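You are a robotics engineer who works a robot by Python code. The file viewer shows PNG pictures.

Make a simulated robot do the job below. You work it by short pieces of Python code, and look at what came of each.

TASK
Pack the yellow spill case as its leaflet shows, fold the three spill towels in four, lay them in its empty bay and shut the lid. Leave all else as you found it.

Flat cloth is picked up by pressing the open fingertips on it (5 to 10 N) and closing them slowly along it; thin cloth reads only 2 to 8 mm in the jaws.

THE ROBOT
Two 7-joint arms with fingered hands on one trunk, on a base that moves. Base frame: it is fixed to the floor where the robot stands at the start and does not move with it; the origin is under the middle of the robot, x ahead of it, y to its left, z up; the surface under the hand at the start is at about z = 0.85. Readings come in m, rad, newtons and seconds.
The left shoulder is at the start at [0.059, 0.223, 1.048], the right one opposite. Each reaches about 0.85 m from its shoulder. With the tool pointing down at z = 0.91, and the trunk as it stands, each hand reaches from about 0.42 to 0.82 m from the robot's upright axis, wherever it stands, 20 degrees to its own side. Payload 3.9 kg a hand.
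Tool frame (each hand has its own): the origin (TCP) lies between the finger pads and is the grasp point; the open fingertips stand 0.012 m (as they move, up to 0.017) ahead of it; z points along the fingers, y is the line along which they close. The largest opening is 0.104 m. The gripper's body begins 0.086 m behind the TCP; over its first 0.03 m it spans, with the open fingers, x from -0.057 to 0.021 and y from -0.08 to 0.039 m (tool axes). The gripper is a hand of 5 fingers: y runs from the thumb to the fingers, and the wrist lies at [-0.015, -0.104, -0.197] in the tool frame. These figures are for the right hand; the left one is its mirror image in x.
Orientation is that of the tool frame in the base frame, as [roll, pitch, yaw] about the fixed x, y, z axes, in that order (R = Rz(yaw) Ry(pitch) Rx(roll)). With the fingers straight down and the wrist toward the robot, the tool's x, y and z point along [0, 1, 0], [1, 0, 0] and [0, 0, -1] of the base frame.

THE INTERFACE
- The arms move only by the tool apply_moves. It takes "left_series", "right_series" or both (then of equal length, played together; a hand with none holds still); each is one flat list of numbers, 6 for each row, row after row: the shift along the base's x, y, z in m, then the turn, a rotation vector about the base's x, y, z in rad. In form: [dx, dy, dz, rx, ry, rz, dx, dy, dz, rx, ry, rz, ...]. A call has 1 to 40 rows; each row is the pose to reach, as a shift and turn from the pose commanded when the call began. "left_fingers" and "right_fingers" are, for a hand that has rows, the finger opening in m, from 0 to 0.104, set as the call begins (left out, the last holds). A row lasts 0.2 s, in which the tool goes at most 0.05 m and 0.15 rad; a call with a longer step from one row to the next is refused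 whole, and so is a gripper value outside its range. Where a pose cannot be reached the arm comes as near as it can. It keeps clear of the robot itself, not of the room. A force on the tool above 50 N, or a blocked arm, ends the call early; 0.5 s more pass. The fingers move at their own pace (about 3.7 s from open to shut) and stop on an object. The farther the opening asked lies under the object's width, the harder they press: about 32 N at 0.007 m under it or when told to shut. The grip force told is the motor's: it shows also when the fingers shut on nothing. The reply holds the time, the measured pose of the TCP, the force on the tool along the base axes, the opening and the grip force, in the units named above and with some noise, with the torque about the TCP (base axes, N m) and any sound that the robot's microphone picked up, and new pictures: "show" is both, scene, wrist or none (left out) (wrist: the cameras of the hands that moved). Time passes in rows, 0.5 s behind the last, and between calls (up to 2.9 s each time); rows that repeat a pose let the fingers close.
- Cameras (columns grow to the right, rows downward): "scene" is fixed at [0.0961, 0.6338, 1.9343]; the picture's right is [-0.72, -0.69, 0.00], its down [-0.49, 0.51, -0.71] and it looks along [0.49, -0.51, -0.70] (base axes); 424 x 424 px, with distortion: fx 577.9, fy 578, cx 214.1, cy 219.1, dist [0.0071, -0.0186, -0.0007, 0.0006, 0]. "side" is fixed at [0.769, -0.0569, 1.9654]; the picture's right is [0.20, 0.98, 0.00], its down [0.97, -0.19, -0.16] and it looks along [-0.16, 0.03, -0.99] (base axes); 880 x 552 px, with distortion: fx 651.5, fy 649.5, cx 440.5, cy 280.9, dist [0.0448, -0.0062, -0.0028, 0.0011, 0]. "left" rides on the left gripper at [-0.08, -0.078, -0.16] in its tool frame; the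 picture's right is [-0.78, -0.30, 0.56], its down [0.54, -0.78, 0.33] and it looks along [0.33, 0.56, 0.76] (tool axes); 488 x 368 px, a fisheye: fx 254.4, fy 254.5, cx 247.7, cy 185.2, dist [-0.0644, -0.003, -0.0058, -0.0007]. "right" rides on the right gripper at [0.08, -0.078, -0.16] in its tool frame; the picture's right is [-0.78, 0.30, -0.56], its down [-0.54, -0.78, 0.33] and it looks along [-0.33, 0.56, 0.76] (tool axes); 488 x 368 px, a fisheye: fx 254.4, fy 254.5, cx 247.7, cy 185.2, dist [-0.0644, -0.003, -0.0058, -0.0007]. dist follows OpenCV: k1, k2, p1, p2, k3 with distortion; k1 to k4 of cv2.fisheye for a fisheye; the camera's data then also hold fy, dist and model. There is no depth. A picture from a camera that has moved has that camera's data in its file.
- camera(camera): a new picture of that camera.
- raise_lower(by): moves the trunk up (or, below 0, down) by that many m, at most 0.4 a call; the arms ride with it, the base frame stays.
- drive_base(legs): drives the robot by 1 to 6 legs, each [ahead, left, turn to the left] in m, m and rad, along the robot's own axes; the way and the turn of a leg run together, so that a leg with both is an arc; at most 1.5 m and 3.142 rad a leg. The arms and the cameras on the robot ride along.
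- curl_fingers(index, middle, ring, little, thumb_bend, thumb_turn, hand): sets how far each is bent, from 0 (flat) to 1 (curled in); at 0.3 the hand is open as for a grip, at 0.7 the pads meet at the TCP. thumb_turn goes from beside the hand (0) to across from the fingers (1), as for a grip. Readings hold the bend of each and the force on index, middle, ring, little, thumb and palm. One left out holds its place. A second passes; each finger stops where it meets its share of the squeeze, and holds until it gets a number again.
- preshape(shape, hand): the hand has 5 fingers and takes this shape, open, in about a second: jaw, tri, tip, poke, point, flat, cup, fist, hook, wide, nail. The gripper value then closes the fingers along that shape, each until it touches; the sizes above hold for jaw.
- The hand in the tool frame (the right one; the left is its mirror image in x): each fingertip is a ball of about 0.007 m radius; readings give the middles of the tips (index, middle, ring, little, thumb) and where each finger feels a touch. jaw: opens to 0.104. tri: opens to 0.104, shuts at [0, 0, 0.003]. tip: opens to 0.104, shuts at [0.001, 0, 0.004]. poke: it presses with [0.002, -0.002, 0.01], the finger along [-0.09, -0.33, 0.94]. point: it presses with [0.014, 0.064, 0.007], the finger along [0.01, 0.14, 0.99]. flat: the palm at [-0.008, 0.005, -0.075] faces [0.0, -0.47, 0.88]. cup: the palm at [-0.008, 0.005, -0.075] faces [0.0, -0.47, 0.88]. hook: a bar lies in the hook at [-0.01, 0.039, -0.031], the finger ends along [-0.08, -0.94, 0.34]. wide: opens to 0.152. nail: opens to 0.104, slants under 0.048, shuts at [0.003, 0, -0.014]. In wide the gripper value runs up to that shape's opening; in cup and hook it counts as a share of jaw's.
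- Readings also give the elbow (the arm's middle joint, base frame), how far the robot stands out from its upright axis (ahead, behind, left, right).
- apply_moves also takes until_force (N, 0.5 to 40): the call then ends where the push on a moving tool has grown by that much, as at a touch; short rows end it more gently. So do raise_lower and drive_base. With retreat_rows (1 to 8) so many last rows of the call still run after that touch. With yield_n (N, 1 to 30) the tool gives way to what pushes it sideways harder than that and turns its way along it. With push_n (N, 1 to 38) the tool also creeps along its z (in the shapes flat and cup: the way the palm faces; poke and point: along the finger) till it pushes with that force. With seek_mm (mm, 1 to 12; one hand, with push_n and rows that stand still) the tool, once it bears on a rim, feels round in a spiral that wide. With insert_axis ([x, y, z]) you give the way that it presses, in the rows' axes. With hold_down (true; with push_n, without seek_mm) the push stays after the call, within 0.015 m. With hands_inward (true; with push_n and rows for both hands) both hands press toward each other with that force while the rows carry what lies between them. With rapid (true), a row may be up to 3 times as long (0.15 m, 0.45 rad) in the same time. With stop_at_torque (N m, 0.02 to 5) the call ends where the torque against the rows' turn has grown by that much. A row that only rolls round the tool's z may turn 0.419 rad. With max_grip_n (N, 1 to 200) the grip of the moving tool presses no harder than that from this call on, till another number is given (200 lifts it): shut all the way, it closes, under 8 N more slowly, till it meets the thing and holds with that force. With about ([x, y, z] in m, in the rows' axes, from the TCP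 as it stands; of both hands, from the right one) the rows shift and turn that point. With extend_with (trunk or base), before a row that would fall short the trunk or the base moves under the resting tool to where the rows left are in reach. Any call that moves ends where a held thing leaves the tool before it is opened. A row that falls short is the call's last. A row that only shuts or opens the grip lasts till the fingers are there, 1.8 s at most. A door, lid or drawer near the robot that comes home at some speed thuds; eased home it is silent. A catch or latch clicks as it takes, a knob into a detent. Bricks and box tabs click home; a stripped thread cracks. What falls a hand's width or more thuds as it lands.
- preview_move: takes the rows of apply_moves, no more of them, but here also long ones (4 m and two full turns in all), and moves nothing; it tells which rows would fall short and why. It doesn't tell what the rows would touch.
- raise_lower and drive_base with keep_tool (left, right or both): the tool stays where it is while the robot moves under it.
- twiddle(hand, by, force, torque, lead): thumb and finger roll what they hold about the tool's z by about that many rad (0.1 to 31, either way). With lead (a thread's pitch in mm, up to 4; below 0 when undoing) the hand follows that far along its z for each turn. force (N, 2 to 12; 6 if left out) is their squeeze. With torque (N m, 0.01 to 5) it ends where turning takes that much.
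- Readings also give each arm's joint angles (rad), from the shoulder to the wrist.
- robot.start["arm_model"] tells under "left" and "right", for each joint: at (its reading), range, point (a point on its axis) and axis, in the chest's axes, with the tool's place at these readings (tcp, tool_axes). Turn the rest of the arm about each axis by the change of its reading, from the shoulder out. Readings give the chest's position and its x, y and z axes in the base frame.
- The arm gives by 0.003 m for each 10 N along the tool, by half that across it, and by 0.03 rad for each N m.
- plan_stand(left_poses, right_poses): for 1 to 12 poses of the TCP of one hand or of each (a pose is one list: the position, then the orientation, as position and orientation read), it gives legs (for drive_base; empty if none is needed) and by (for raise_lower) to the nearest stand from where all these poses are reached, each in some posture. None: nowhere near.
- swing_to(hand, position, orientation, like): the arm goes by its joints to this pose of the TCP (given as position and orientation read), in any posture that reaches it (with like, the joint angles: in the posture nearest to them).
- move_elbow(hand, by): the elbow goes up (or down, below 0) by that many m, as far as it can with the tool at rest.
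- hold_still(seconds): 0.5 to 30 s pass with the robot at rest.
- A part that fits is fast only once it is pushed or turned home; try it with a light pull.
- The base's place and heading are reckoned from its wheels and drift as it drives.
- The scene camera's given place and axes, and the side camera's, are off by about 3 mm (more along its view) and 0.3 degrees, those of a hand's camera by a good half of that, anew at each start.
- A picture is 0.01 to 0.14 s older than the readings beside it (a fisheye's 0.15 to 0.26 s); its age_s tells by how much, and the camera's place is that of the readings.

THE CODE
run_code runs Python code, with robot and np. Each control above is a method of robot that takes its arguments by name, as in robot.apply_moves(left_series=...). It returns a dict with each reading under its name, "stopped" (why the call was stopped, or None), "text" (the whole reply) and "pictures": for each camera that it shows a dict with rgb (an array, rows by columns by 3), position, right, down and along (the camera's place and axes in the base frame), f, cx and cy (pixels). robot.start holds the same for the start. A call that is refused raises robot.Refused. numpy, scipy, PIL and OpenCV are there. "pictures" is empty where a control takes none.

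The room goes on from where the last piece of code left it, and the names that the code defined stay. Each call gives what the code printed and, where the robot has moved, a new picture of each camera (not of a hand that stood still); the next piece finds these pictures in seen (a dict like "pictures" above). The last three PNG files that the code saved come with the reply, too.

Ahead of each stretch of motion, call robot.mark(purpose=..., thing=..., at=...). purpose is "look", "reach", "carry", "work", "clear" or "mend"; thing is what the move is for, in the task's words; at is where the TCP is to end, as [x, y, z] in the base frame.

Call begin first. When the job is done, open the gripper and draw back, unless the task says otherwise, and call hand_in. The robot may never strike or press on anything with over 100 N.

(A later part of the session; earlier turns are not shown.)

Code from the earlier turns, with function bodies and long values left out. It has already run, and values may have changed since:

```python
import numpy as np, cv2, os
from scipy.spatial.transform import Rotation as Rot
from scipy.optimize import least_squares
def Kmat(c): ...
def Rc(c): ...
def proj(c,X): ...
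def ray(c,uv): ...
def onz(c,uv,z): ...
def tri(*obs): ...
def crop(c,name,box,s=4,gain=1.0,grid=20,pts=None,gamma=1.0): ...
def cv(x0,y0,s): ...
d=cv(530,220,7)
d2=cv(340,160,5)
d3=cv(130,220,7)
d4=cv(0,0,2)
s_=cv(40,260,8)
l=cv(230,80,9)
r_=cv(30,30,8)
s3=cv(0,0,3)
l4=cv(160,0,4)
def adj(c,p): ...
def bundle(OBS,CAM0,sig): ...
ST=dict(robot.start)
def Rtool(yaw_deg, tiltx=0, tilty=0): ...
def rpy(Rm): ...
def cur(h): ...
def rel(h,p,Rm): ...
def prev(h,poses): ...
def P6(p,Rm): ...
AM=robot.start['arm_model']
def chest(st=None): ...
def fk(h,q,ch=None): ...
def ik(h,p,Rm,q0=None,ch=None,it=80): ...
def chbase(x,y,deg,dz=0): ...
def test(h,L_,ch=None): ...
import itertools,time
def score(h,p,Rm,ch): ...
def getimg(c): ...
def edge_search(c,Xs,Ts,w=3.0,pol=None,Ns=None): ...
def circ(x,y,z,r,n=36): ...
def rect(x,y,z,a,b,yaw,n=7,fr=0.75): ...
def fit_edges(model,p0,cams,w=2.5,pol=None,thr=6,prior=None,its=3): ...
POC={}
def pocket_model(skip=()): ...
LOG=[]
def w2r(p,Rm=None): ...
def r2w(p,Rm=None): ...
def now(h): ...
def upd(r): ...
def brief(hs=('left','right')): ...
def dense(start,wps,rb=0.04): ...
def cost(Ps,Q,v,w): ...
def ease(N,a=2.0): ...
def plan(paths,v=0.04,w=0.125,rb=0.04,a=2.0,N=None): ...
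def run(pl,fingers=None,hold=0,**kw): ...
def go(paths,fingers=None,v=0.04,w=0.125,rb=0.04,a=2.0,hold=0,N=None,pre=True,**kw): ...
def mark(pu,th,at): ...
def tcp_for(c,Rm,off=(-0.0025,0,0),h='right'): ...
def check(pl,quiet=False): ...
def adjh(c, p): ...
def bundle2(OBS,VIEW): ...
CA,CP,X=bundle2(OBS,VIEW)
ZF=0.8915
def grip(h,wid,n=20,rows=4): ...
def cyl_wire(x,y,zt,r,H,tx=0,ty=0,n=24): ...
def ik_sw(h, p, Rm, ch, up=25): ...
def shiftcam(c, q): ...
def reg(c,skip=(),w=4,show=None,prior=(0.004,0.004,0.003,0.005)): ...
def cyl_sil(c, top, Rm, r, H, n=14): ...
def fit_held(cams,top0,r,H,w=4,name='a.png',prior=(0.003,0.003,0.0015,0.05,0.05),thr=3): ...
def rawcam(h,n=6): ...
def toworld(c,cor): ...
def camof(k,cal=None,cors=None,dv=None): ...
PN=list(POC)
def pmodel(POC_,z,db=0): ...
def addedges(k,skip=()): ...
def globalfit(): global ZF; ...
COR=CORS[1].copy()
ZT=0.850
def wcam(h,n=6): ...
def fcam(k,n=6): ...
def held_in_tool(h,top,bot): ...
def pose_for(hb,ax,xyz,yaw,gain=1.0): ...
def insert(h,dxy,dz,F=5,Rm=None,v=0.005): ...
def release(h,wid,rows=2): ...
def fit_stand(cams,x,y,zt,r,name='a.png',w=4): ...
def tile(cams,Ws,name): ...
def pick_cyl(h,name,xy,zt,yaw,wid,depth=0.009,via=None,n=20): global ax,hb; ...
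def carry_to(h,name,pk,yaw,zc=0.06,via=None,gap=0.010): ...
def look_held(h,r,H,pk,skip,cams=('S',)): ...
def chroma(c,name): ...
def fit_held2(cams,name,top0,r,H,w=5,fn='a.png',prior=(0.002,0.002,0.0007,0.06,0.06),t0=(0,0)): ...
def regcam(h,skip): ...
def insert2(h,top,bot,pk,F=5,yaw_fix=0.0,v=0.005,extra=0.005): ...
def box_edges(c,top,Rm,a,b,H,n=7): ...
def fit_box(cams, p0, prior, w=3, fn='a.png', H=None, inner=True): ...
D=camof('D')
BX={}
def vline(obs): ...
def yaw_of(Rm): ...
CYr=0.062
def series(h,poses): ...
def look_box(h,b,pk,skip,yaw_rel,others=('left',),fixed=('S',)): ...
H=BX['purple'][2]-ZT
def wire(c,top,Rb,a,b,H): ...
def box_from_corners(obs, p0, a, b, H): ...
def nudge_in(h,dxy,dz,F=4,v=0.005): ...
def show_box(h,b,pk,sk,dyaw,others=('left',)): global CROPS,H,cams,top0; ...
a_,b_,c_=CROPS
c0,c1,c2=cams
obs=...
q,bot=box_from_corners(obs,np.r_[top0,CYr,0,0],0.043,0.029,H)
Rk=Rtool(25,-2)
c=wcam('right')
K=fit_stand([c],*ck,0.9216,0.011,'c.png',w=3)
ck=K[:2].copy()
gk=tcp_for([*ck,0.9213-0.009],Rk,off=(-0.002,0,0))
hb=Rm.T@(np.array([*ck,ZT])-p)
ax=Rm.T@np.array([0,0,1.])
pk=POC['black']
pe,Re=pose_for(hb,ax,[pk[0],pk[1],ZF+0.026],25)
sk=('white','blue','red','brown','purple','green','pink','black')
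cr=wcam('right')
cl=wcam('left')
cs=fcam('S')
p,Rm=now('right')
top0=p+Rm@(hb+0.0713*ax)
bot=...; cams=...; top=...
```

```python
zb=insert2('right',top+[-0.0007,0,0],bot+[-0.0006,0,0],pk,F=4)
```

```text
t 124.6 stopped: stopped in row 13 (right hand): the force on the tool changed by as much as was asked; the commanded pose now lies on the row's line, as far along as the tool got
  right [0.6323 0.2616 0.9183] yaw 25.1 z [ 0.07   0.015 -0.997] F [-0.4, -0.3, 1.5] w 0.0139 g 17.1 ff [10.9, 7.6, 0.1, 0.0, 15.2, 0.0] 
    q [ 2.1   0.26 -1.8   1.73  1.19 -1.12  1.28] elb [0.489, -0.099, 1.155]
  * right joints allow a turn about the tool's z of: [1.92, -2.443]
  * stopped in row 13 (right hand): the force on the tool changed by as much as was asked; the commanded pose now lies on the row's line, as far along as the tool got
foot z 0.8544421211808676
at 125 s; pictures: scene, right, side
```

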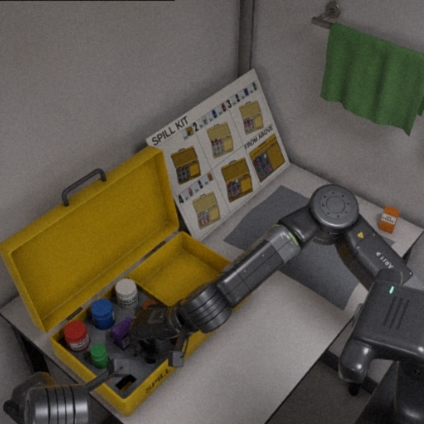

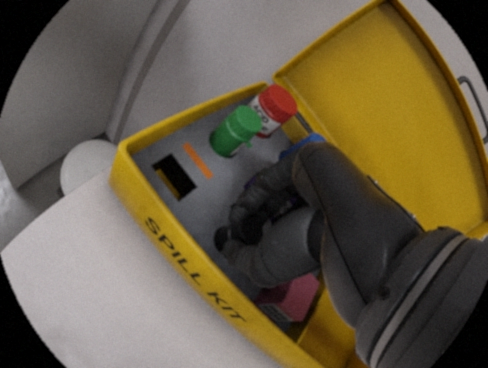

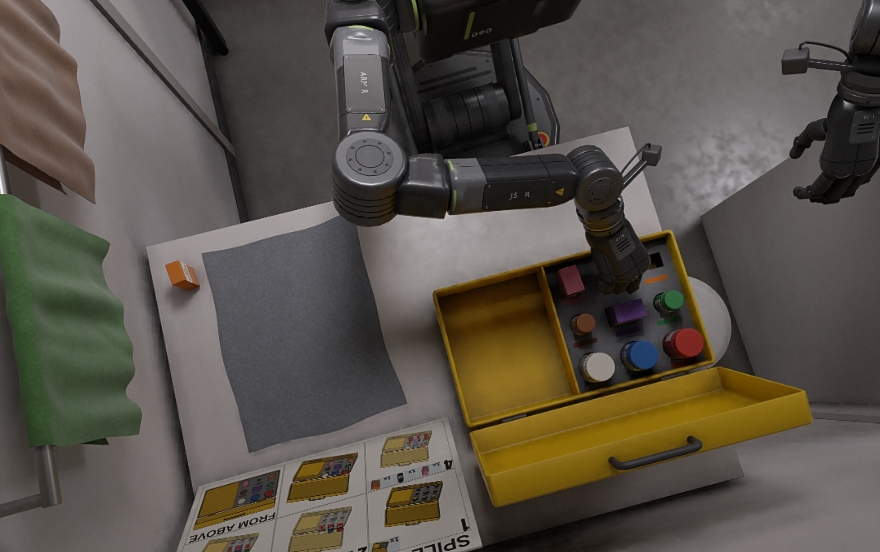

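```python
p,Rm=now('right')
mark('clear','black vial',p+[0,0,0.05])
release('right',0.028)
oc=np.array([0.5035,-0.4415]); oyaw=0.21; Ro=Rtool(np.degrees(oyaw)-90); gO=tcp_for([*oc,0.9190-0.008],Ro,off=(-0.002,0,0))
paths={'right':[(p+[0,0,0.06],Rm,0.03),([0.63,-0.10,0.99],Rtool(-10),0.1),(gO+[0.03,0.06,0.06],Rtool(-62),0.06),(gO+[0,0,0.033],Ro)]}
pl=plan(paths,w=0.14); print(check(pl))
mark('reach','orange box',gO)
go(paths,{'right':0.040},w=0.14); brief('right')
c=wcam('right'); bb,e=fit_box([c],np.r_[oc,0.919,0.035,0.021,oyaw,0,0],[.004,.004,.001,.0005,.0005,.05,1e-4,1e-4],w=3.5); print(bb,e)
```

```text
preview 22 rows: ['every row is in reach']
True
t 131.0 stopped: None
  right [ 0.5051 -0.443   0.9436] yaw -77.8 z [ 0.003  0.001 -1.   ] F [0.2, -0.1, -0.3] w 0.0371 g 0.0 ff [0.0, 0.0, 0.1, 0.0, 0.0, 0.0] 
    q [ 2.45  1.73 -1.88  1.85  0.88 -1.9   1.34] elb [0.194, -0.391, 1.022]
  * right joints allow a turn about the tool's z of: [0.175, -2.793]
[ 0.5032 -0.4413  0.9198  0.0354  0.0211  0.216   0.      0.    ] 0.13
at 131 s; pictures: scene, right, side, a.png
```

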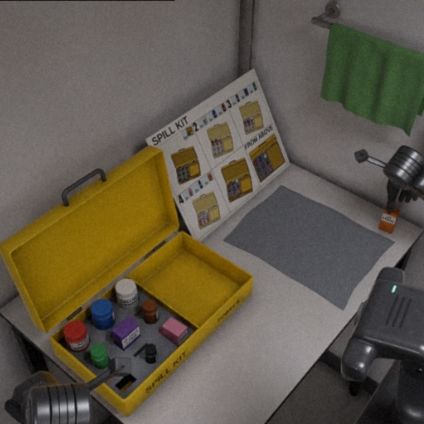

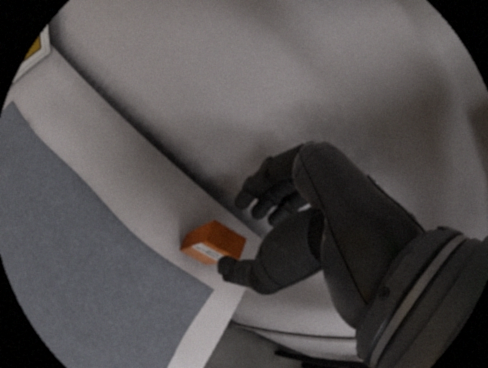

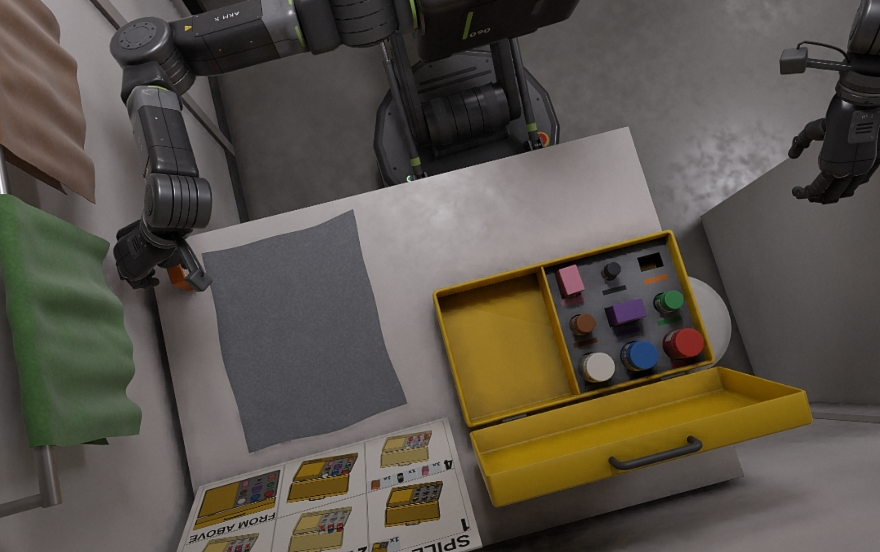

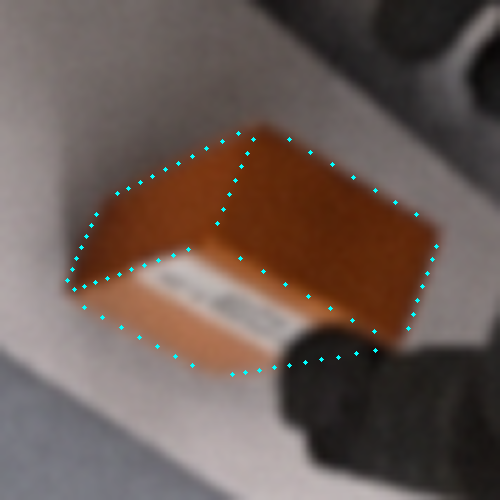

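```python
oc=bb[:2].copy(); oyaw=0.214; Ro=Rtool(np.degrees(oyaw)-90); gO=tcp_for([*oc,0.9195-0.008],Ro,off=(-0.002,0,0))
go({'right':[(gO+[0,0,0.02],Ro,0.01),(gO,Ro)]},v=0.02)
grip('right',0.008,20,4); brief('right')
p,Rm=now('right'); hb=Rm.T@(np.array([*oc,ZT])-p); ax=Rm.T@np.array([0,0,1.]); print('hb',hb,np.array(ST['right_fingertips']))
dyaw=oyaw-yaw_of(Rm)
assert ST['right_gripper_width']>0.012 and ST['right_grasp_force']>8
pk=POC['orange']; yw=np.degrees(CYr+np.pi/2-dyaw); print(yw)
pe,Re=pose_for(hb,ax,[pk[0],pk[1],ZF+0.007],yw)
paths={'right':[(p+[0.005,0.005,0.04],Rm,0.025),(p+[0.06,0.09,0.09],Rtool(-55),0.06),([0.63,-0.08,1.02],Rtool(-10),0.1),(pe+[-0.005,0,0.065],Re,0.04),(pe,Re)]}
pl=plan(paths,w=0.14); ok=check(pl)
mark('carry','orange box',pe-[0,0,0.04])
go(paths,w=0.14); brief('right')
BX['orange']=np.r_[oc,0.9195,0.035,0.021,oyaw,0,0]
def regcam(h,skip):
    c=wcam(h)
    if len(skip)>=8: return c
    q=reg(c,skip,w=3); print(h,'reg',q); return shiftcam(c,q[0])
show_box('right',BX['orange'],pk,tuple(PN),dyaw)
```

```text
t 134.5 stopped: None
  right [ 0.5056 -0.4389  0.9117] yaw -77.7 z [-0.003 -0.004 -1.   ] F [0.3, -0.3, -0.1] w 0.0145 g 20.0 ff [12.1, 6.8, 0.4, 0.0, 19.0, 0.1] 
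    q [ 2.39  1.76 -1.92  1.88  0.87 -1.84  1.4 ] elb [0.186, -0.391, 1.017]
  * right joints allow a turn about the tool's z of: [0.349, -3.142]
hb [-0.0026  0.0016  0.0617] [[ 0.0065  0.0165  0.0043]
 [-0.0104  0.0169  0.0042]
 [-0.0275  0.0104  0.0006]
 [-0.0427  0.0112 -0.0117]
 [-0.0003 -0.0143  0.0025]]
3.636118874453291
preview 25 rows: ['every row is in reach']
t 140.7 stopped: None
  right [0.6285 0.3321 0.9579] yaw 3.5 z [ 0.006  0.    -1.   ] F [0.2, -0.5, -0.1] w 0.0139 g 19.8 ff [10.7, 6.6, 0.5, 0.0, 17.3, 0.0] 
    q [ 2.07 -0.06 -1.62  1.36  1.25 -1.49  1.47] elb [0.484, 0.007, 1.15]
  * right joints allow a turn about the tool's z of: [0.698, -2.094]
expected bottom [0.6306 0.3296 0.8962]
at 141 s; pictures: scene, right, side, a.png, b.png, c.png
```

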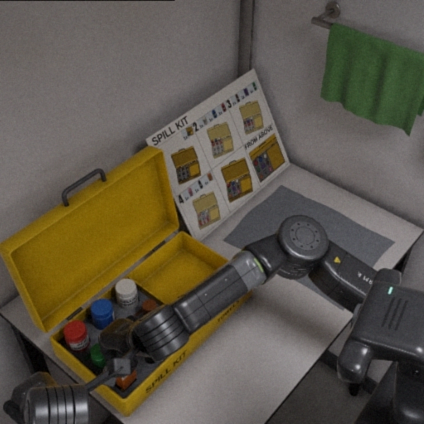

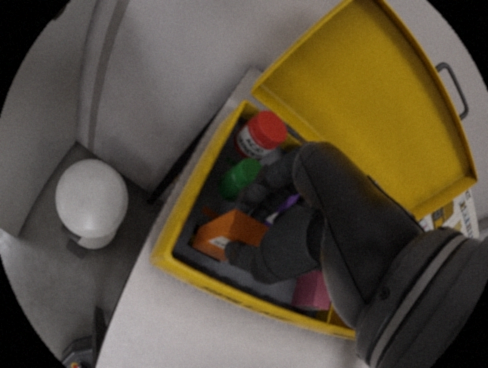

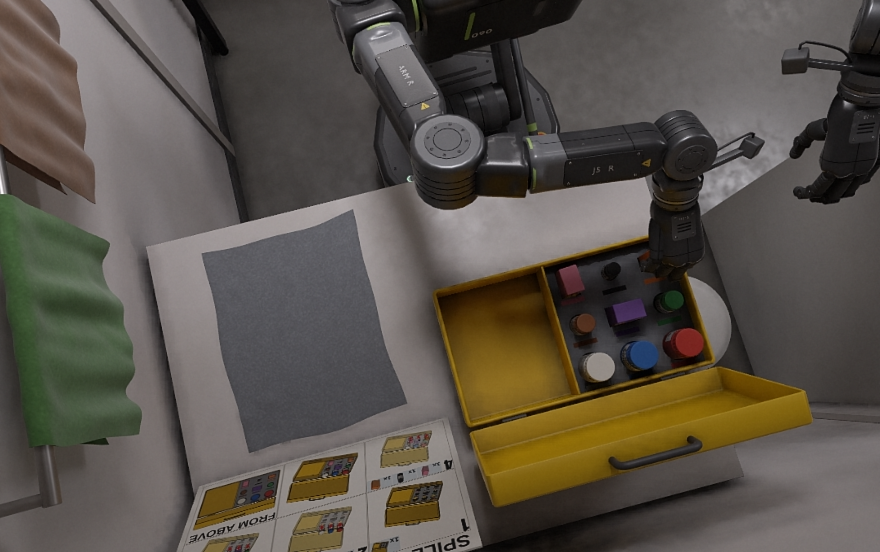

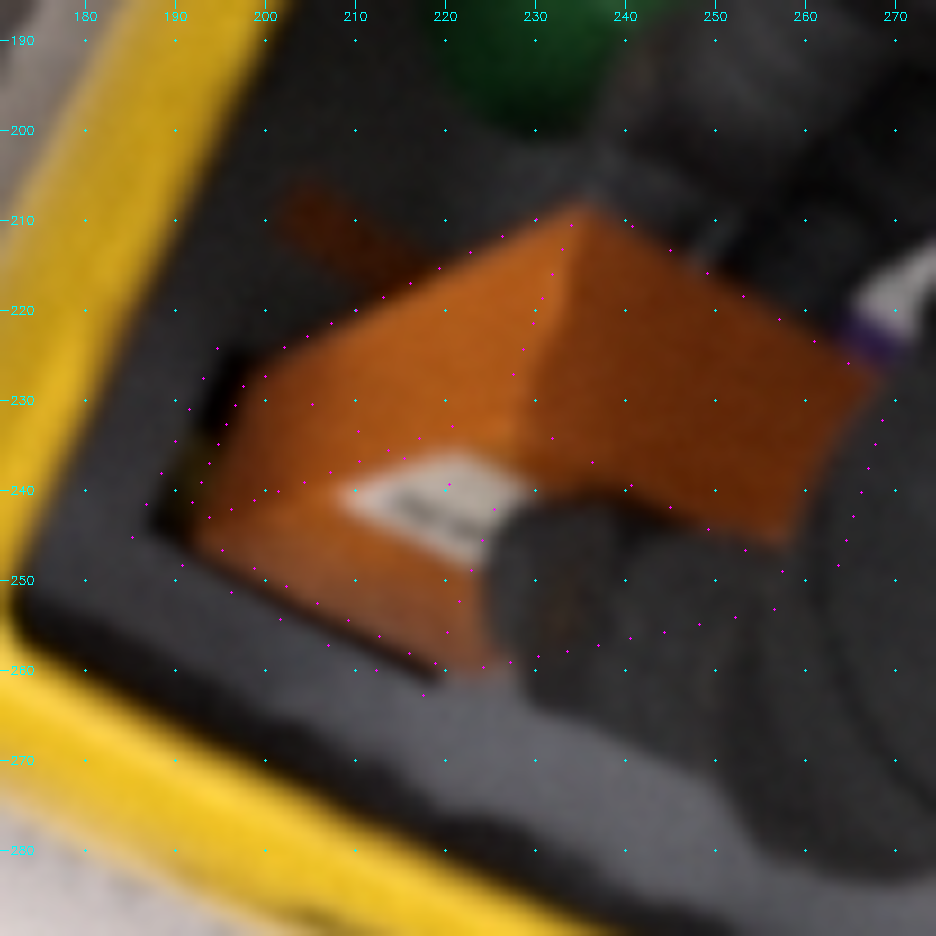

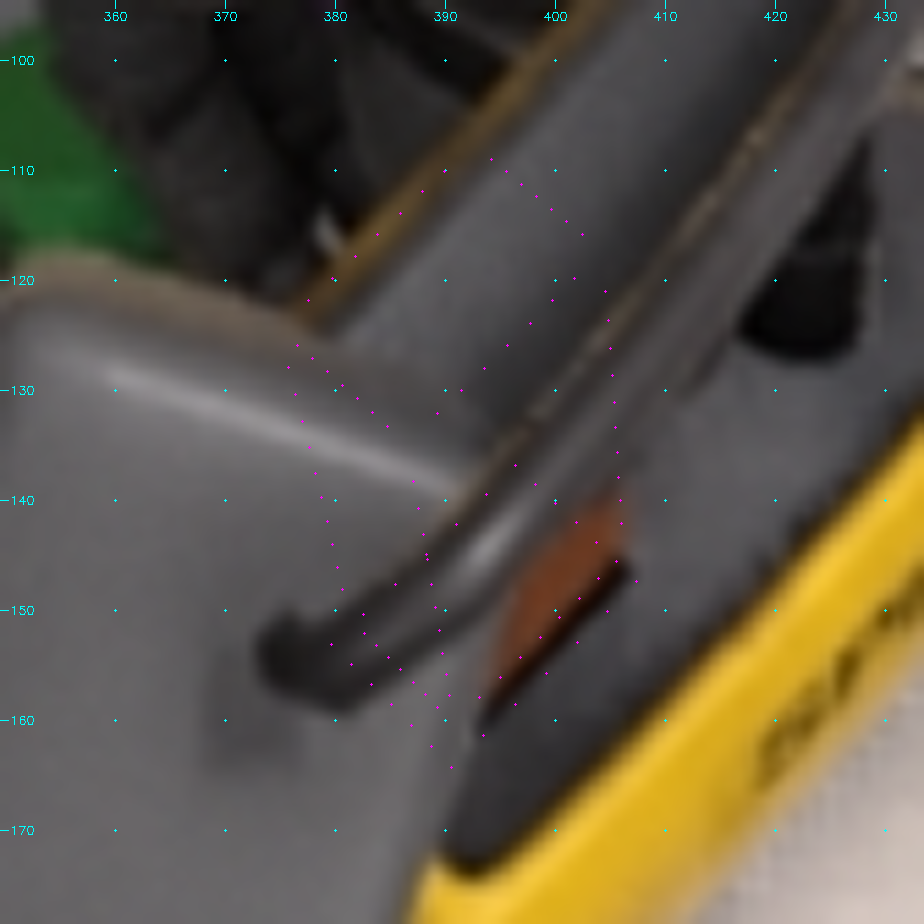

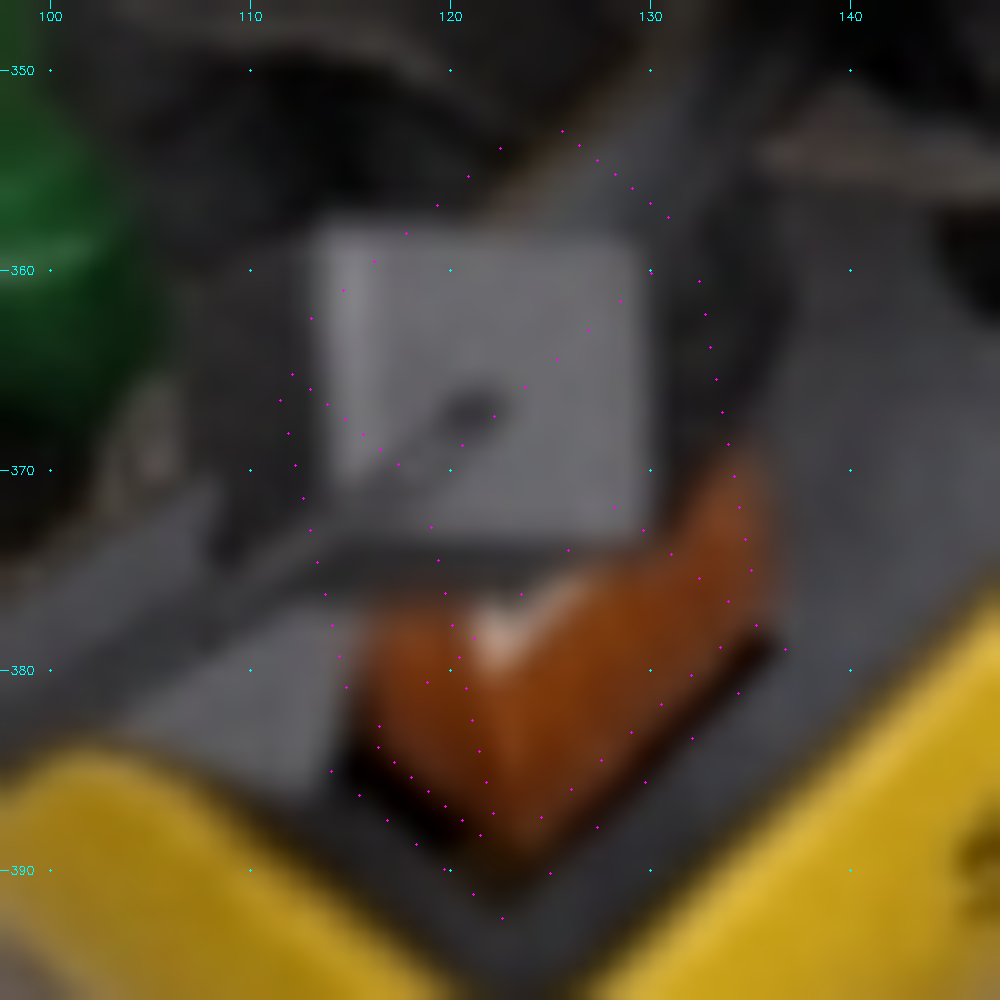

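```python
a_,b_,c_=CROPS; c0,c1,c2=cams
ex=np.array([np.cos(pk[4]),np.sin(pk[4]),0]);ey=np.array([-ex[1],ex[0],0]); pc3=np.r_[pk[:2],ZF]
cor=lambda sx,sy:pc3+sx*ex*pk[2]/2+sy*ey*pk[3]/2
d1=onz(c0,a_(143,535),ZF)-cor(-1,1); d2_=onz(c0,a_(442,692),ZF)-cor(-1,-1); d3_=onz(c0,a_(226,343),ZF)-cor(1,1); dd=(d1+d2_+d3_)/3; print(d1,d2_,d3_)
c0s=shiftcam(c0,np.r_[-dd[:2],0,0])
obs=[(c0s,a_(586,200),(1,1,1)),(c0s,a_(190,550),(-1,1,0)),(c0s,a_(257,372),(1,1,0)),(c0s,a_(478,686),(-1,-1,0)),(c0s,a_(512,442),(-1,1,1)),
(c2,c_(518,860),(-1,1,0)),(c2,c_(776,618),(-1,-1,0)),(c2,c_(368,735),(1,1,0))]
q,bot=box_from_corners(obs,np.r_[top0,CYr,0,0],0.021,0.035,H); print(q,bot,bot[:2]-pk[:2],np.degrees(q[3:]))
```

```text
[ 0.0009 -0.001   0.    ] [ 0.0015 -0.002   0.    ] [ 0.0011 -0.0007  0.    ]
res [ 0.3  0.4 -0.1  0.2  0.   0.3 -0.3  0.  -0.3 -0.4 -0.  -0.1 -0.7 -0.9 -0.3  0.1]
[ 0.6242  0.3328  0.9749  0.1121 -0.0182 -0.0171] [0.6254 0.3315 0.9055] [-0.0054  0.0016] [ 6.4248 -1.0405 -0.9794]
at 141 s; pictures: none, as the robot has not moved
```

```python
def box_from_corners(obs,p0,a,b,H,sz=0.0007):
    def f(q):
        Rb=Rot.from_rotvec([q[4],q[5],0]).as_matrix()@Rot.from_euler('z',q[3]).as_matrix()
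        return np.r_[np.concatenate([proj(c,q[:3]+Rb@np.array([sx*a/2,sy*b/2,0 if t else -H]))[0]-uv for c,uv,(sx,sy,t) in obs]),(q[2]-p0[2])/sz,(q[3]-p0[3])/0.05]
    s=least_squares(f,p0,x_scale=[1e-3]*3+[.02]*3); q=s.x; Rb=Rot.from_rotvec([q[4],q[5],0]).as_matrix()
    print('res',s.fun.round(1)); return q,q[:3]-H*Rb[:,2]
q,bot=box_from_corners(obs,np.r_[top0,CYr,0,0],0.021,0.035,H); print(q,bot,bot[:2]-pk[:2],np.degrees(q[3:]))
Rb=Rot.from_rotvec([q[4],q[5],0]).as_matrix()@Rot.from_euler('z',q[3]).as_matrix()
W=np.concatenate([wire(c0s,q[:3],Rb,0.021,0.035,H),rect(pk[0],pk[1],ZF,*pk[2:],n=7,fr=1.0)[0]])
crop(c0s,'a.png',(175,195,275,275),12,2.0,0,pts=proj(c0s,W))
```

```text
res [-0.   1.3  0.6 -0.3  0.4  0.7 -1.2 -0.7 -0.1 -1.2  0.4  0.  -0.2 -0.5  0.3  0.3  0.3  0.8]
[ 0.6288  0.3293  0.9659  0.1015 -0.0101 -0.0018] [0.6289 0.3286 0.8964] [-0.002  -0.0013] [ 5.8171 -0.5763 -0.1045]
at 141 s; pictures: a.png
```

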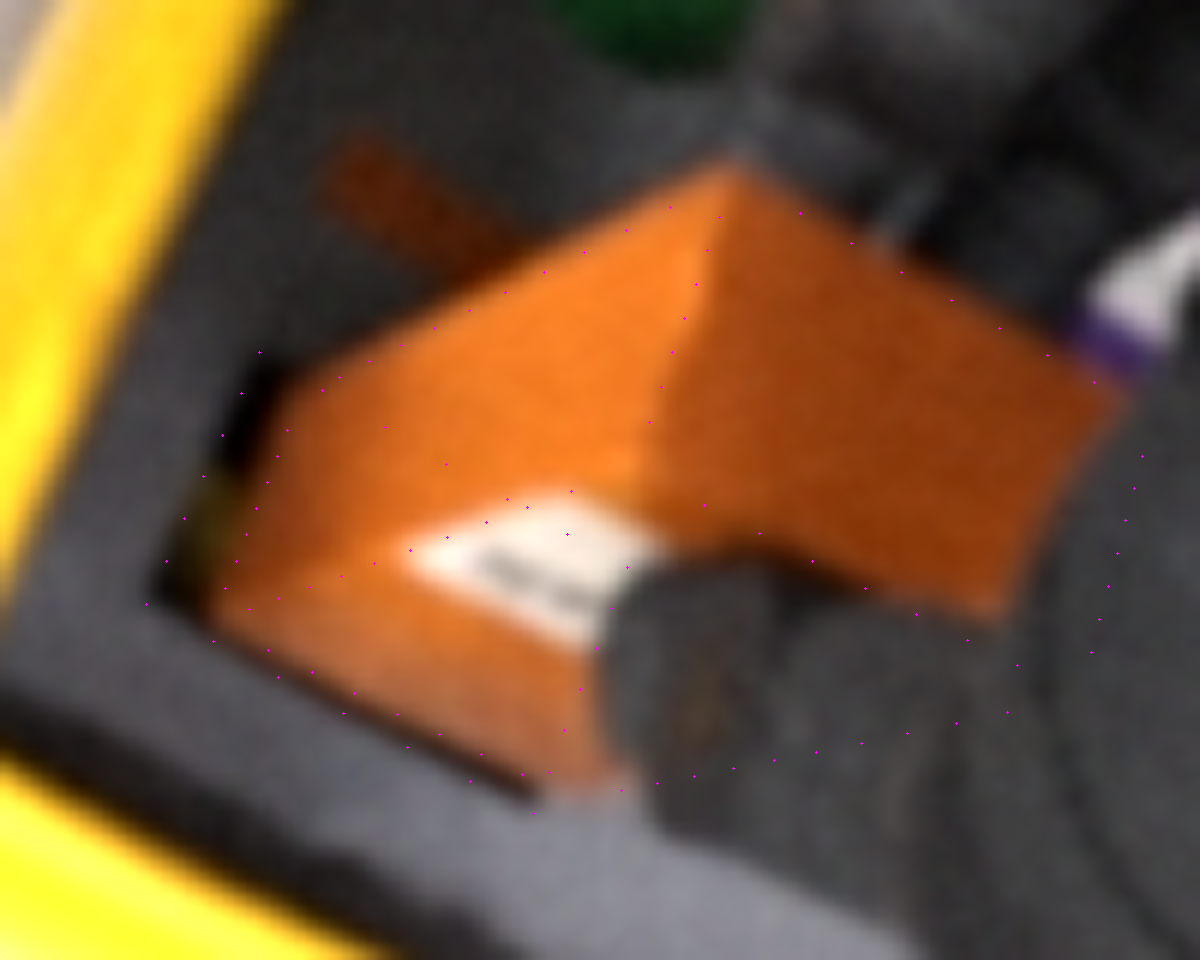

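```python
bot=np.array([0.6289,0.3290,0.8964]); zb=insert2('right',bot+[0,0,H],bot,pk,F=4,yaw_fix=-0.02)
```

```text
t 143.5 stopped: stopped in row 10 (right hand): the force on the tool changed by as much as was asked; the commanded pose now lies on the row's line, as far along as the tool got
  right [0.631  0.3335 0.9171] yaw 2.3 z [ 0.004 -0.002 -1.   ] F [0.0, -0.5, 1.5] w 0.0145 g 20.7 ff [11.6, 6.4, 0.3, 0.0, 18.2, 0.0] 
    q [ 1.95 -0.06 -1.62  1.37  1.14 -1.51  1.51] elb [0.493, 0.01, 1.116]
  * right joints allow a turn about the tool's z of: [0.873, -2.269]
  * stopped in row 10 (right hand): the force on the tool changed by as much as was asked; the commanded pose now lies on the row's line, as far along as the tool got
foot z 0.8556059725451202
at 144 s; pictures: scene, right, side
```

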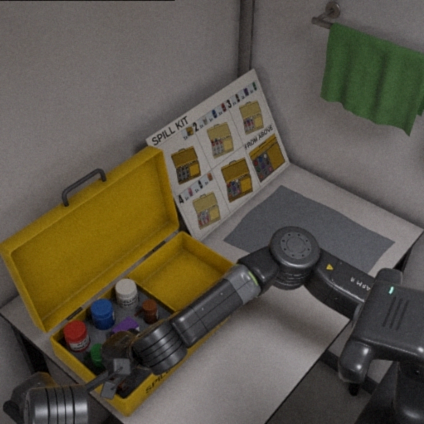

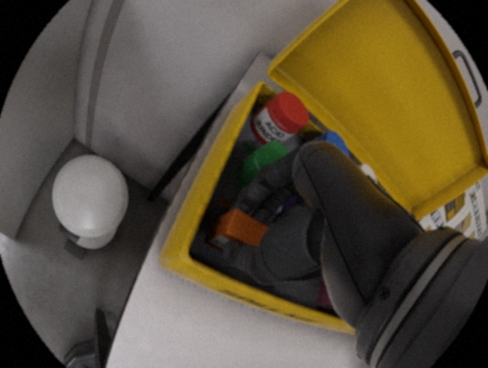

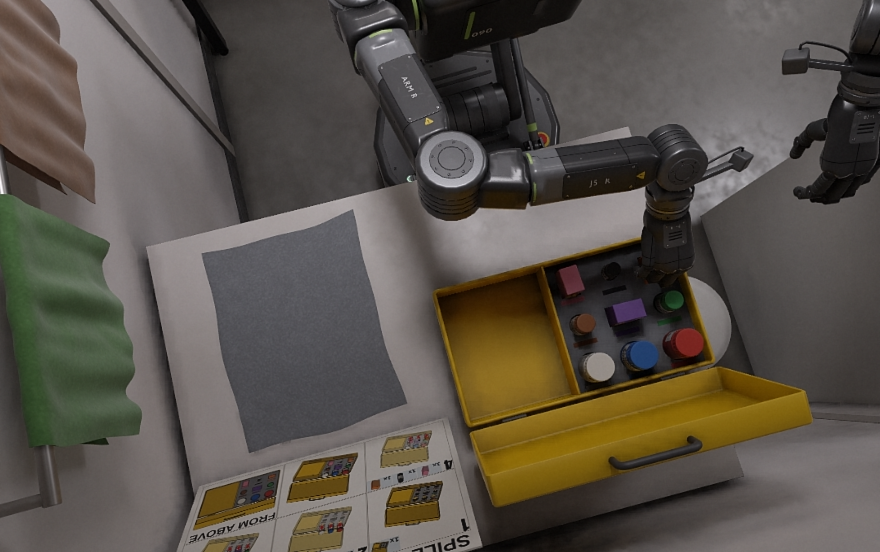

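```python
def simarm(h,q0,poses,ch,Wj=None,bias=0.0,qr=None):
    q=np.array(q0,float); rg=np.array(AM[h]['range']); out=[]; Wj=np.ones(7) if Wj is None else np.array(Wj)
    for p,Rm in poses:
        for k in range(6):
            t,Rt,pts,axs=fk(h,q,ch); e=np.r_[np.array(p)-t,0.3*Rot.from_matrix(Rm@Rt.T).as_rotvec()]
            J=np.r_[np.cross(axs,t-pts).T,0.3*axs.T]; W=Wj.copy()
            for _ in range(3):
                Jw=J*W; Ji=W[:,None]*(Jw.T@np.linalg.inv(Jw@Jw.T+2e-5*np.eye(6))); dq=Ji@e
                if bias and k==0: dq=dq+(np.eye(7)-Ji@J)@(bias*(np.array(qr)-q))
                hit=((q+dq>rg[:,1]-0.05)&(dq>0))|((q+dq<rg[:,0]+0.05)&(dq<0))
                if not (hit&(W>0.1)).any(): break
                W[hit]=0.03
            dq*=min(1,0.2/(np.abs(dq).max()+1e-9)); q=np.clip(q+dq,rg[:,0]+0.02,rg[:,1]-0.02)
            if k>0 and np.linalg.norm(e)<1e-4: break
        t,Rt,pts,axs=fk(h,q,ch); out.append((q.copy(),np.linalg.norm(t-p)+0.3*Rot.from_matrix(Rm@Rt.T).magnitude(),pts))
    return out
q0=[2.39,1.76,-1.92,1.88,0.87,-1.84,1.4]
for bias in(0,0.01,0.03,0.1):
    o=simarm('right',q0,pl['right'],chest(),bias=bias,qr=AM['right']['at']); print(bias,o[-1][0].round(2),o[-1][2][3])
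print('real [2.07 -0.06 -1.62 1.36 1.25 -1.49 1.47]')
# all right-arm readings so far: swivel of the elbow
import re
for t in LOG[4::3]:
    q=eval(re.search(r'right_joint angles: (\[.*?\])',t).group(1)); _,_,pts,_=fk('right',q,chest())
    a=pts[5]-pts[1]; dd=np.linalg.norm(a); a/=dd; o=np.cross(a,[0,0,1]); o/=np.linalg.norm(o); u=np.cross(o,a); e=pts[3]-pts[1]
    print(np.round(q,2),round(dd,2),'up',round(np.degrees(np.arctan2(e@u,e@o))))
```

```text
0 [ 2.16 -0.08 -1.76  1.34  1.38 -1.39  1.49] [0.4735 0.0139 1.1765]
0.01 [ 2.16 -0.08 -1.76  1.34  1.38 -1.38  1.49] [0.4731 0.014  1.1772]
0.03 [ 2.17 -0.08 -1.77  1.34  1.39 -1.38  1.49] [0.4722 0.0143 1.1789]
0.1 [ 2.19 -0.08 -1.79  1.34  1.41 -1.36  1.5 ] [0.4695 0.0153 1.1843]
real [2.07 -0.06 -1.62 1.36 1.25 -1.49 1.47]
[ 2.4   0.48 -1.75  1.78  1.51 -1.61  1.58] 0.43 up 21
[ 2.02  0.2  -1.79  1.12  1.35 -1.14  1.  ] 0.55 up 16
[ 2.28  1.3  -1.64  1.88  1.68 -1.34  0.29] 0.4 up -11
[ 2.28  1.3  -1.64  1.88  1.68 -1.34  0.29] 0.4 up -11
[ 2.28  1.3  -1.64  1.88  1.68 -1.34  0.29] 0.4 up -11
[ 2.28  1.3  -1.64  1.88  1.68 -1.34  0.29] 0.4 up -11
[ 2.11  0.32 -1.73  1.46  1.34 -1.26  1.12] 0.5 up 15
[ 2.35  1.41 -1.94  1.51  0.98 -1.92  1.63] 0.49 up -6
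[ 1.9   0.1  -1.45  0.79  2.06 -1.33 -0.83] 0.6 up -4
[ 1.82  0.13 -1.44  0.85  2.01 -1.28 -0.84] 0.59 up -5
[ 2.21  1.23 -1.92  1.25  1.04 -1.65  1.44] 0.53 up 1
[ 2.21  1.23 -1.92  1.24  1.04 -1.65  1.43] 0.54 up 0
[ 1.92  0.48 -1.51  1.39  2.07 -1.2  -0.64] 0.51 up -1
[ 2.01  0.99 -1.69  1.46  1.61 -1.02  0.16] 0.5 up 1
[ 2.17  0.27 -1.72  1.64  1.37 -1.17  1.14] 0.46 up 18
[ 2.45  1.73 -1.88  1.85  0.88 -1.9   1.34] 0.41 up -19
[ 2.07 -0.06 -1.62  1.36  1.25 -1.49  1.47] 0.52 up 15
at 144 s; pictures: none, as the robot has not moved
```

```python
def armgeo(h,p,Rm,ch,up=0):
    cp,cR=ch; sg=1 if h=='left' else -1
    sh=cp+cR@np.array([0.0386,sg*0.223,0.0005]); wr=np.array(p)+Rm@np.array([sg*0.0149,-0.1044,-0.1973])
    a=wr-sh; dd=np.linalg.norm(a); a=a/dd; l1,l2=0.3282,0.3031; x=(dd**2+l1**2-l2**2)/(2*dd); r=np.sqrt(max(0,l1**2-x**2))
    o=np.cross(a,[0,0,1]); o/=np.linalg.norm(o); u=np.cross(o,a); o=-sg*o
    E=sh+a*x+r*(np.cos(np.radians(up))*o+np.sin(np.radians(up))*u)
    ua=(E-sh)/l1; out=np.degrees(np.arcsin(np.clip(sg*ua@cR[:,1],-1,1)))   # upper arm's angle out of the sagittal plane
    fa=(wr-E)/np.linalg.norm(wr-E); bend=np.degrees(np.arccos(fa@(Rm@np.array([0,0.6018,0.7986]))))
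    return dd,E,wr,out,bend
KEY=[('right',[0.633,-0.378,0.862],Rtool(5)),('left',[0.609,-0.155,0.862],Rtool(5)),
('right',[0.73,-0.33,1.02],Rtool(4,-20)),('left',[0.715,-0.11,1.02],Rtool(4,-20)),
('right',[0.555,-0.33,0.88],Rtool(4,-30)),('left',[0.54,-0.11,0.88],Rtool(4,-30)),
('right',[0.55,-0.22,0.862],Rtool(94)),('left',[0.67,-0.212,0.862],Rtool(-86)),
('right',[0.56,-0.2,1.03],Rtool(94)),('left',[0.68,-0.192,1.03],Rtool(-86)),
('right',[0.64,0.11,0.92],Rtool(94)),('left',[0.76,0.117,0.92],Rtool(-86))]
res=[]
for b in itertools.product(np.arange(0.04,0.19,0.02),np.arange(0.0,0.2,0.02),range(-35,6,5)):
    ch=chbase(*b); ms=[]
    if np.hypot(b[0]-0.40,b[1]-0.335)<0.345: continue
    for i,(h,p,Rm) in enumerate(KEY):
        dd,E,wr,out,bend=armgeo(h,p,Rm,ch); ms.append(((0.61-dd),i,'d')); ms.append(((out+12)/400,i,'j2'))
        if h=='right': ms.append((E[1]-(-0.40 if E[2]>1.08 else -0.45),i,'elb'))
    ms.sort(); res.append((round(ms[0][0],3),np.round(b,2).tolist(),[(round(a,3),i,k) for a,i,k in ms[:3]]))
res.sort(reverse=True)
for r in res[:12]: print(r)
```

```text
(np.float64(-0.005), [0.12, 0.1, -20.0], [(np.float64(-0.005), 4, 'elb'), (np.float64(-0.001), 2, 'elb'), (np.float64(0.001), 10, 'j2')])
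(np.float64(-0.006), [0.12, 0.12, -20.0], [(np.float64(-0.006), 9, 'd'), (np.float64(-0.001), 5, 'j2'), (np.float64(0.006), 9, 'j2')])
(np.float64(-0.01), [0.1, 0.1, -20.0], [(np.float64(-0.01), 10, 'j2'), (np.float64(-0.008), 9, 'd'), (np.float64(-0.006), 4, 'elb')])
(np.float64(-0.011), [0.14, 0.1, -20.0], [(np.float64(-0.011), 2, 'elb'), (np.float64(-0.003), 4, 'elb'), (np.float64(0.001), 5, 'j2')])
(np.float64(-0.011), [0.14, 0.1, -25.0], [(np.float64(-0.011), 10, 'j2'), (np.float64(-0.003), 4, 'elb'), (np.float64(0.002), 2, 'elb')])
(np.float64(-0.013), [0.12, 0.1, -15.0], [(np.float64(-0.013), 9, 'd'), (np.float64(-0.012), 2, 'elb'), (np.float64(-0.009), 9, 'j2')])
(np.float64(-0.014), [0.12, 0.12, -25.0], [(np.float64(-0.014), 10, 'j2'), (np.float64(0.012), 5, 'j2'), (np.float64(0.013), 10, 'd')])
(np.float64(-0.021), [0.14, 0.1, -15.0], [(np.float64(-0.021), 2, 'elb'), (np.float64(-0.01), 5, 'j2'), (np.float64(-0.001), 4, 'elb')])
(np.float64(-0.021), [0.1, 0.14, -25.0], [(np.float64(-0.021), 10, 'j2'), (np.float64(-0.014), 9, 'd'), (np.float64(-0.004), 10, 'd')])
(np.float64(-0.021), [0.1, 0.12, -20.0], [(np.float64(-0.021), 9, 'd'), (np.float64(-0.014), 9, 'j2'), (np.float64(-0.003), 10, 'j2')])
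(np.float64(-0.022), [0.12, 0.1, -25.0], [(np.float64(-0.022), 10, 'j2'), (np.float64(-0.003), 4, 'elb'), (np.float64(0.008), 10, 'd')])
(np.float64(-0.023), [0.14, 0.08, -25.0], [(np.float64(-0.023), 4, 'elb'), (np.float64(-0.018), 10, 'j2'), (np.float64(-0.016), 2, 'elb')])
at 144 s; pictures: none, as the robot has not moved
```

```python
p,Rm=now('right')
mark('clear','orange box',[0.70,0.13,1.03])
release('right',0.031)
go({'right':[(p+[0,0,0.06],Rm,0.03),([0.70,0.13,1.03],Rtool(28))],'left':[([0.54,0.39,1.05],Rtool(24))]},{'right':0.06,'left':0.06})
brief()
def base_now():
    x,y,t=ST['robot x, y, heading']; p=r2w([x,y,0]); return np.array([p[0],p[1],t-COR[2]])
def drive_to(x,y,deg,**kw):
    b=base_now(); dth=np.radians(deg)-b[2]; v=Rot.from_euler('z',-(b[2]+dth/2)).apply([x-b[0],y-b[1],0])
    if abs(dth)>1e-3: v=v*(dth/2)/np.sin(dth/2)
    r=upd(robot.drive_base(legs=[[float(v[0]),float(v[1]),float(dth)]],**kw)); print('base',base_now(),np.degrees(base_now()[2])); return r
Dc=fcam('D',6); crop(Dc,'a.png',(530,220,730,410),5,1.4,0)
mark('reach','grey towel',[0.633,-0.378,0.862])
drive_to(0.12,0.11,-20); brief()
```

```text
t 147.9 stopped: None
  left [0.54   0.3879 1.0498] yaw 24.3 z [ 0.003 -0.002 -1.   ] F [0.0, -0.1, 0.1] w 0.0592 g 0.1 ff [0.1, 0.1, 0.1, 0.1, 0.0, 0.0] 
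    q [ 2.32  0.82 -1.56  2.05  1.47 -1.74  1.49] elb [0.308, 0.624, 1.181]
  right [0.7004 0.1302 1.0299] yaw 27.9 z [ 0.002  0.003 -1.   ] F [0.1, -0.3, -0.2] w 0.0609 g 0.1 ff [0.0, 0.1, 0.0, 0.0, 0.0, 0.0] 
    q [ 2.    0.54 -1.39  1.51  1.4  -1.36  0.62] elb [0.475, -0.184, 1.128]
  * left joints allow a turn about the tool's z of: [3.491, -2.094]
  * right joints allow a turn about the tool's z of: [2.094, -1.571]
base [ 0.116   0.1113 -0.3586] -20.54352345696601
t 149.8 stopped: None
  left [0.6166 0.1229 1.0499] yaw -2.4 z [ 0.001 -0.003 -1.   ] F [-0.2, -0.2, 0.0] w 0.0592 g 0.1 ff [0.0, 0.1, 0.0, 0.0, 0.1, 0.0] 
    q [ 2.32  0.82 -1.56  2.05  1.47 -1.74  1.49] elb [0.516, 0.437, 1.181]
  right [ 0.6444 -0.1788  1.0302] yaw 1.4 z [ 0.004  0.002 -1.   ] F [-0.1, -0.3, -0.3] w 0.0609 g 0.2 ff [0.0, 0.1, 0.1, 0.0, 0.0, 0.1] 
    q [ 2.    0.54 -1.39  1.52  1.4  -1.36  0.62] elb [0.303, -0.36, 1.128]
at 150 s; pictures: scene, right, left, side, a.png
```

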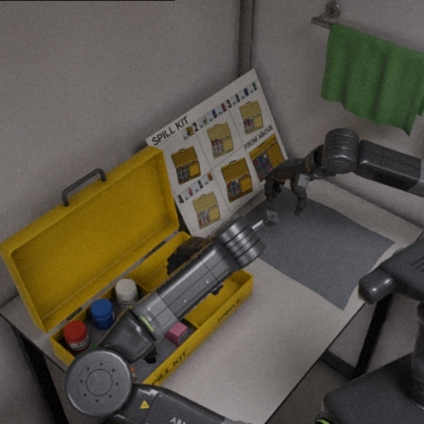

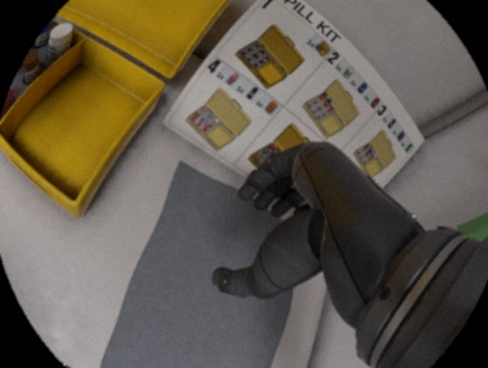

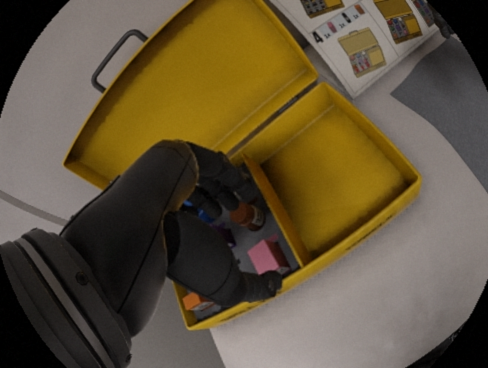

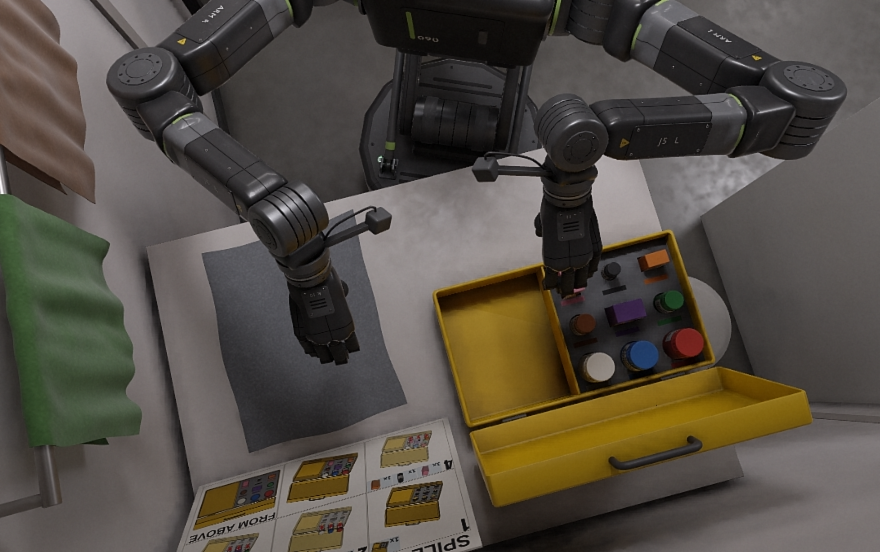

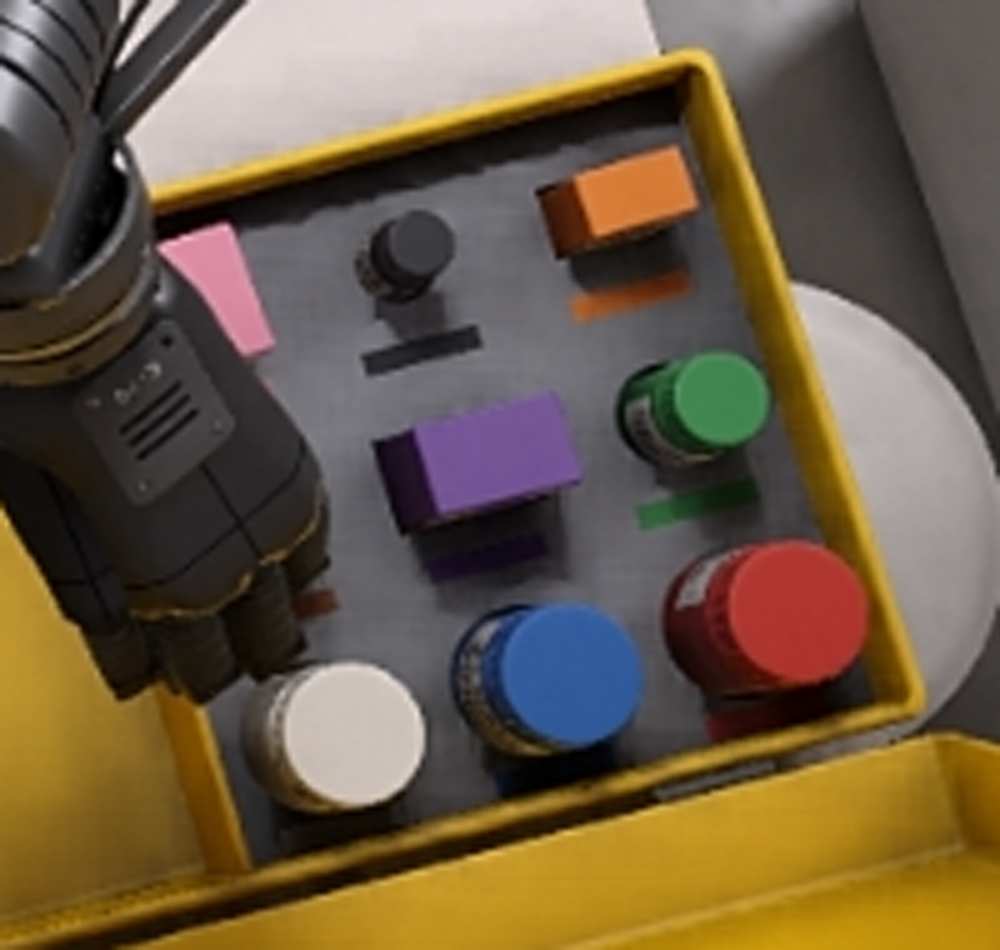

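```python
Sc,Lc0,Rc0=camof('S'),camof('L'),camof('R')
LM={'rimFL':tri((D,d(975,78)),(Sc,s_(672,1120)),(Lc0,l(422,1212)),(Rc0,r_(124,467)))[0],
'rimBL':tri((D,d(1285,988)),(Sc,s_(90,618)),(Lc0,l(112,592)),(Rc0,r_(565,80)))[0],
'rimFR':tri((D,d2(475,668)),(Lc0,l4(1043,411)),(Rc0,r_(1206,1152)))[0],
'rimBR':tri((D,d4(940,850)),(Lc0,l4(803,222)),(Sc,s3(548,697)))[0],
'divF':tri((D,d(84,325)),(Lc0,l(1199,640)),(Rc0,r_(648,800)))[0],
'leafBL':onz(D,d4(893,838),0.853),'leafTL':X['leafTL'],'leafTR':X['leafTR'],'tabFR':onz(D,d3(112,188),0.85),'tabFL':onz(D,d4(1256,253),0.85)}
TW=np.array([onz(D,p,0.852) for p in (d2(65,245),d3(501,232),d4(498,905),d2(334,1217))])
print(LM,TW)
cl=wcam('left'); cr=wcam('right'); PT=np.r_[np.array(list(LM.values())),TW]
crop(cl,'a.png',(170,30,450,350),4,1.3,10,pts=proj(cl,PT)); crop(cr,'b.png',(0,0,280,250),4,1.3,10,pts=proj(cr,PT))
```

```text
{'rimFL': array([0.5904, 0.364 , 0.9155]), 'rimBL': array([0.8108, 0.3782, 0.9126]), 'rimFR': array([ 0.6172, -0.0357,  0.9133]), 'rimBR': array([ 0.8339, -0.0229,  0.9129]), 'divF': array([0.6067, 0.1452, 0.9131]), 'leafBL': array([ 0.8213, -0.0563,  0.853 ]), 'leafTL': array([ 0.9675, -0.0425,  1.1152]), 'leafTR': array([ 0.9933, -0.4568,  1.1186]), 'tabFR': array([ 0.4311, -0.5118,  0.85  ]), 'tabFL': array([0.3767, 0.3638, 0.85  ])} [[ 0.4322 -0.1475  0.852 ]
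 [ 0.4608 -0.4189  0.852 ]
 [ 0.8112 -0.3876  0.852 ]
 [ 0.7833 -0.1168  0.852 ]]
at 150 s; pictures: a.png, b.png
```

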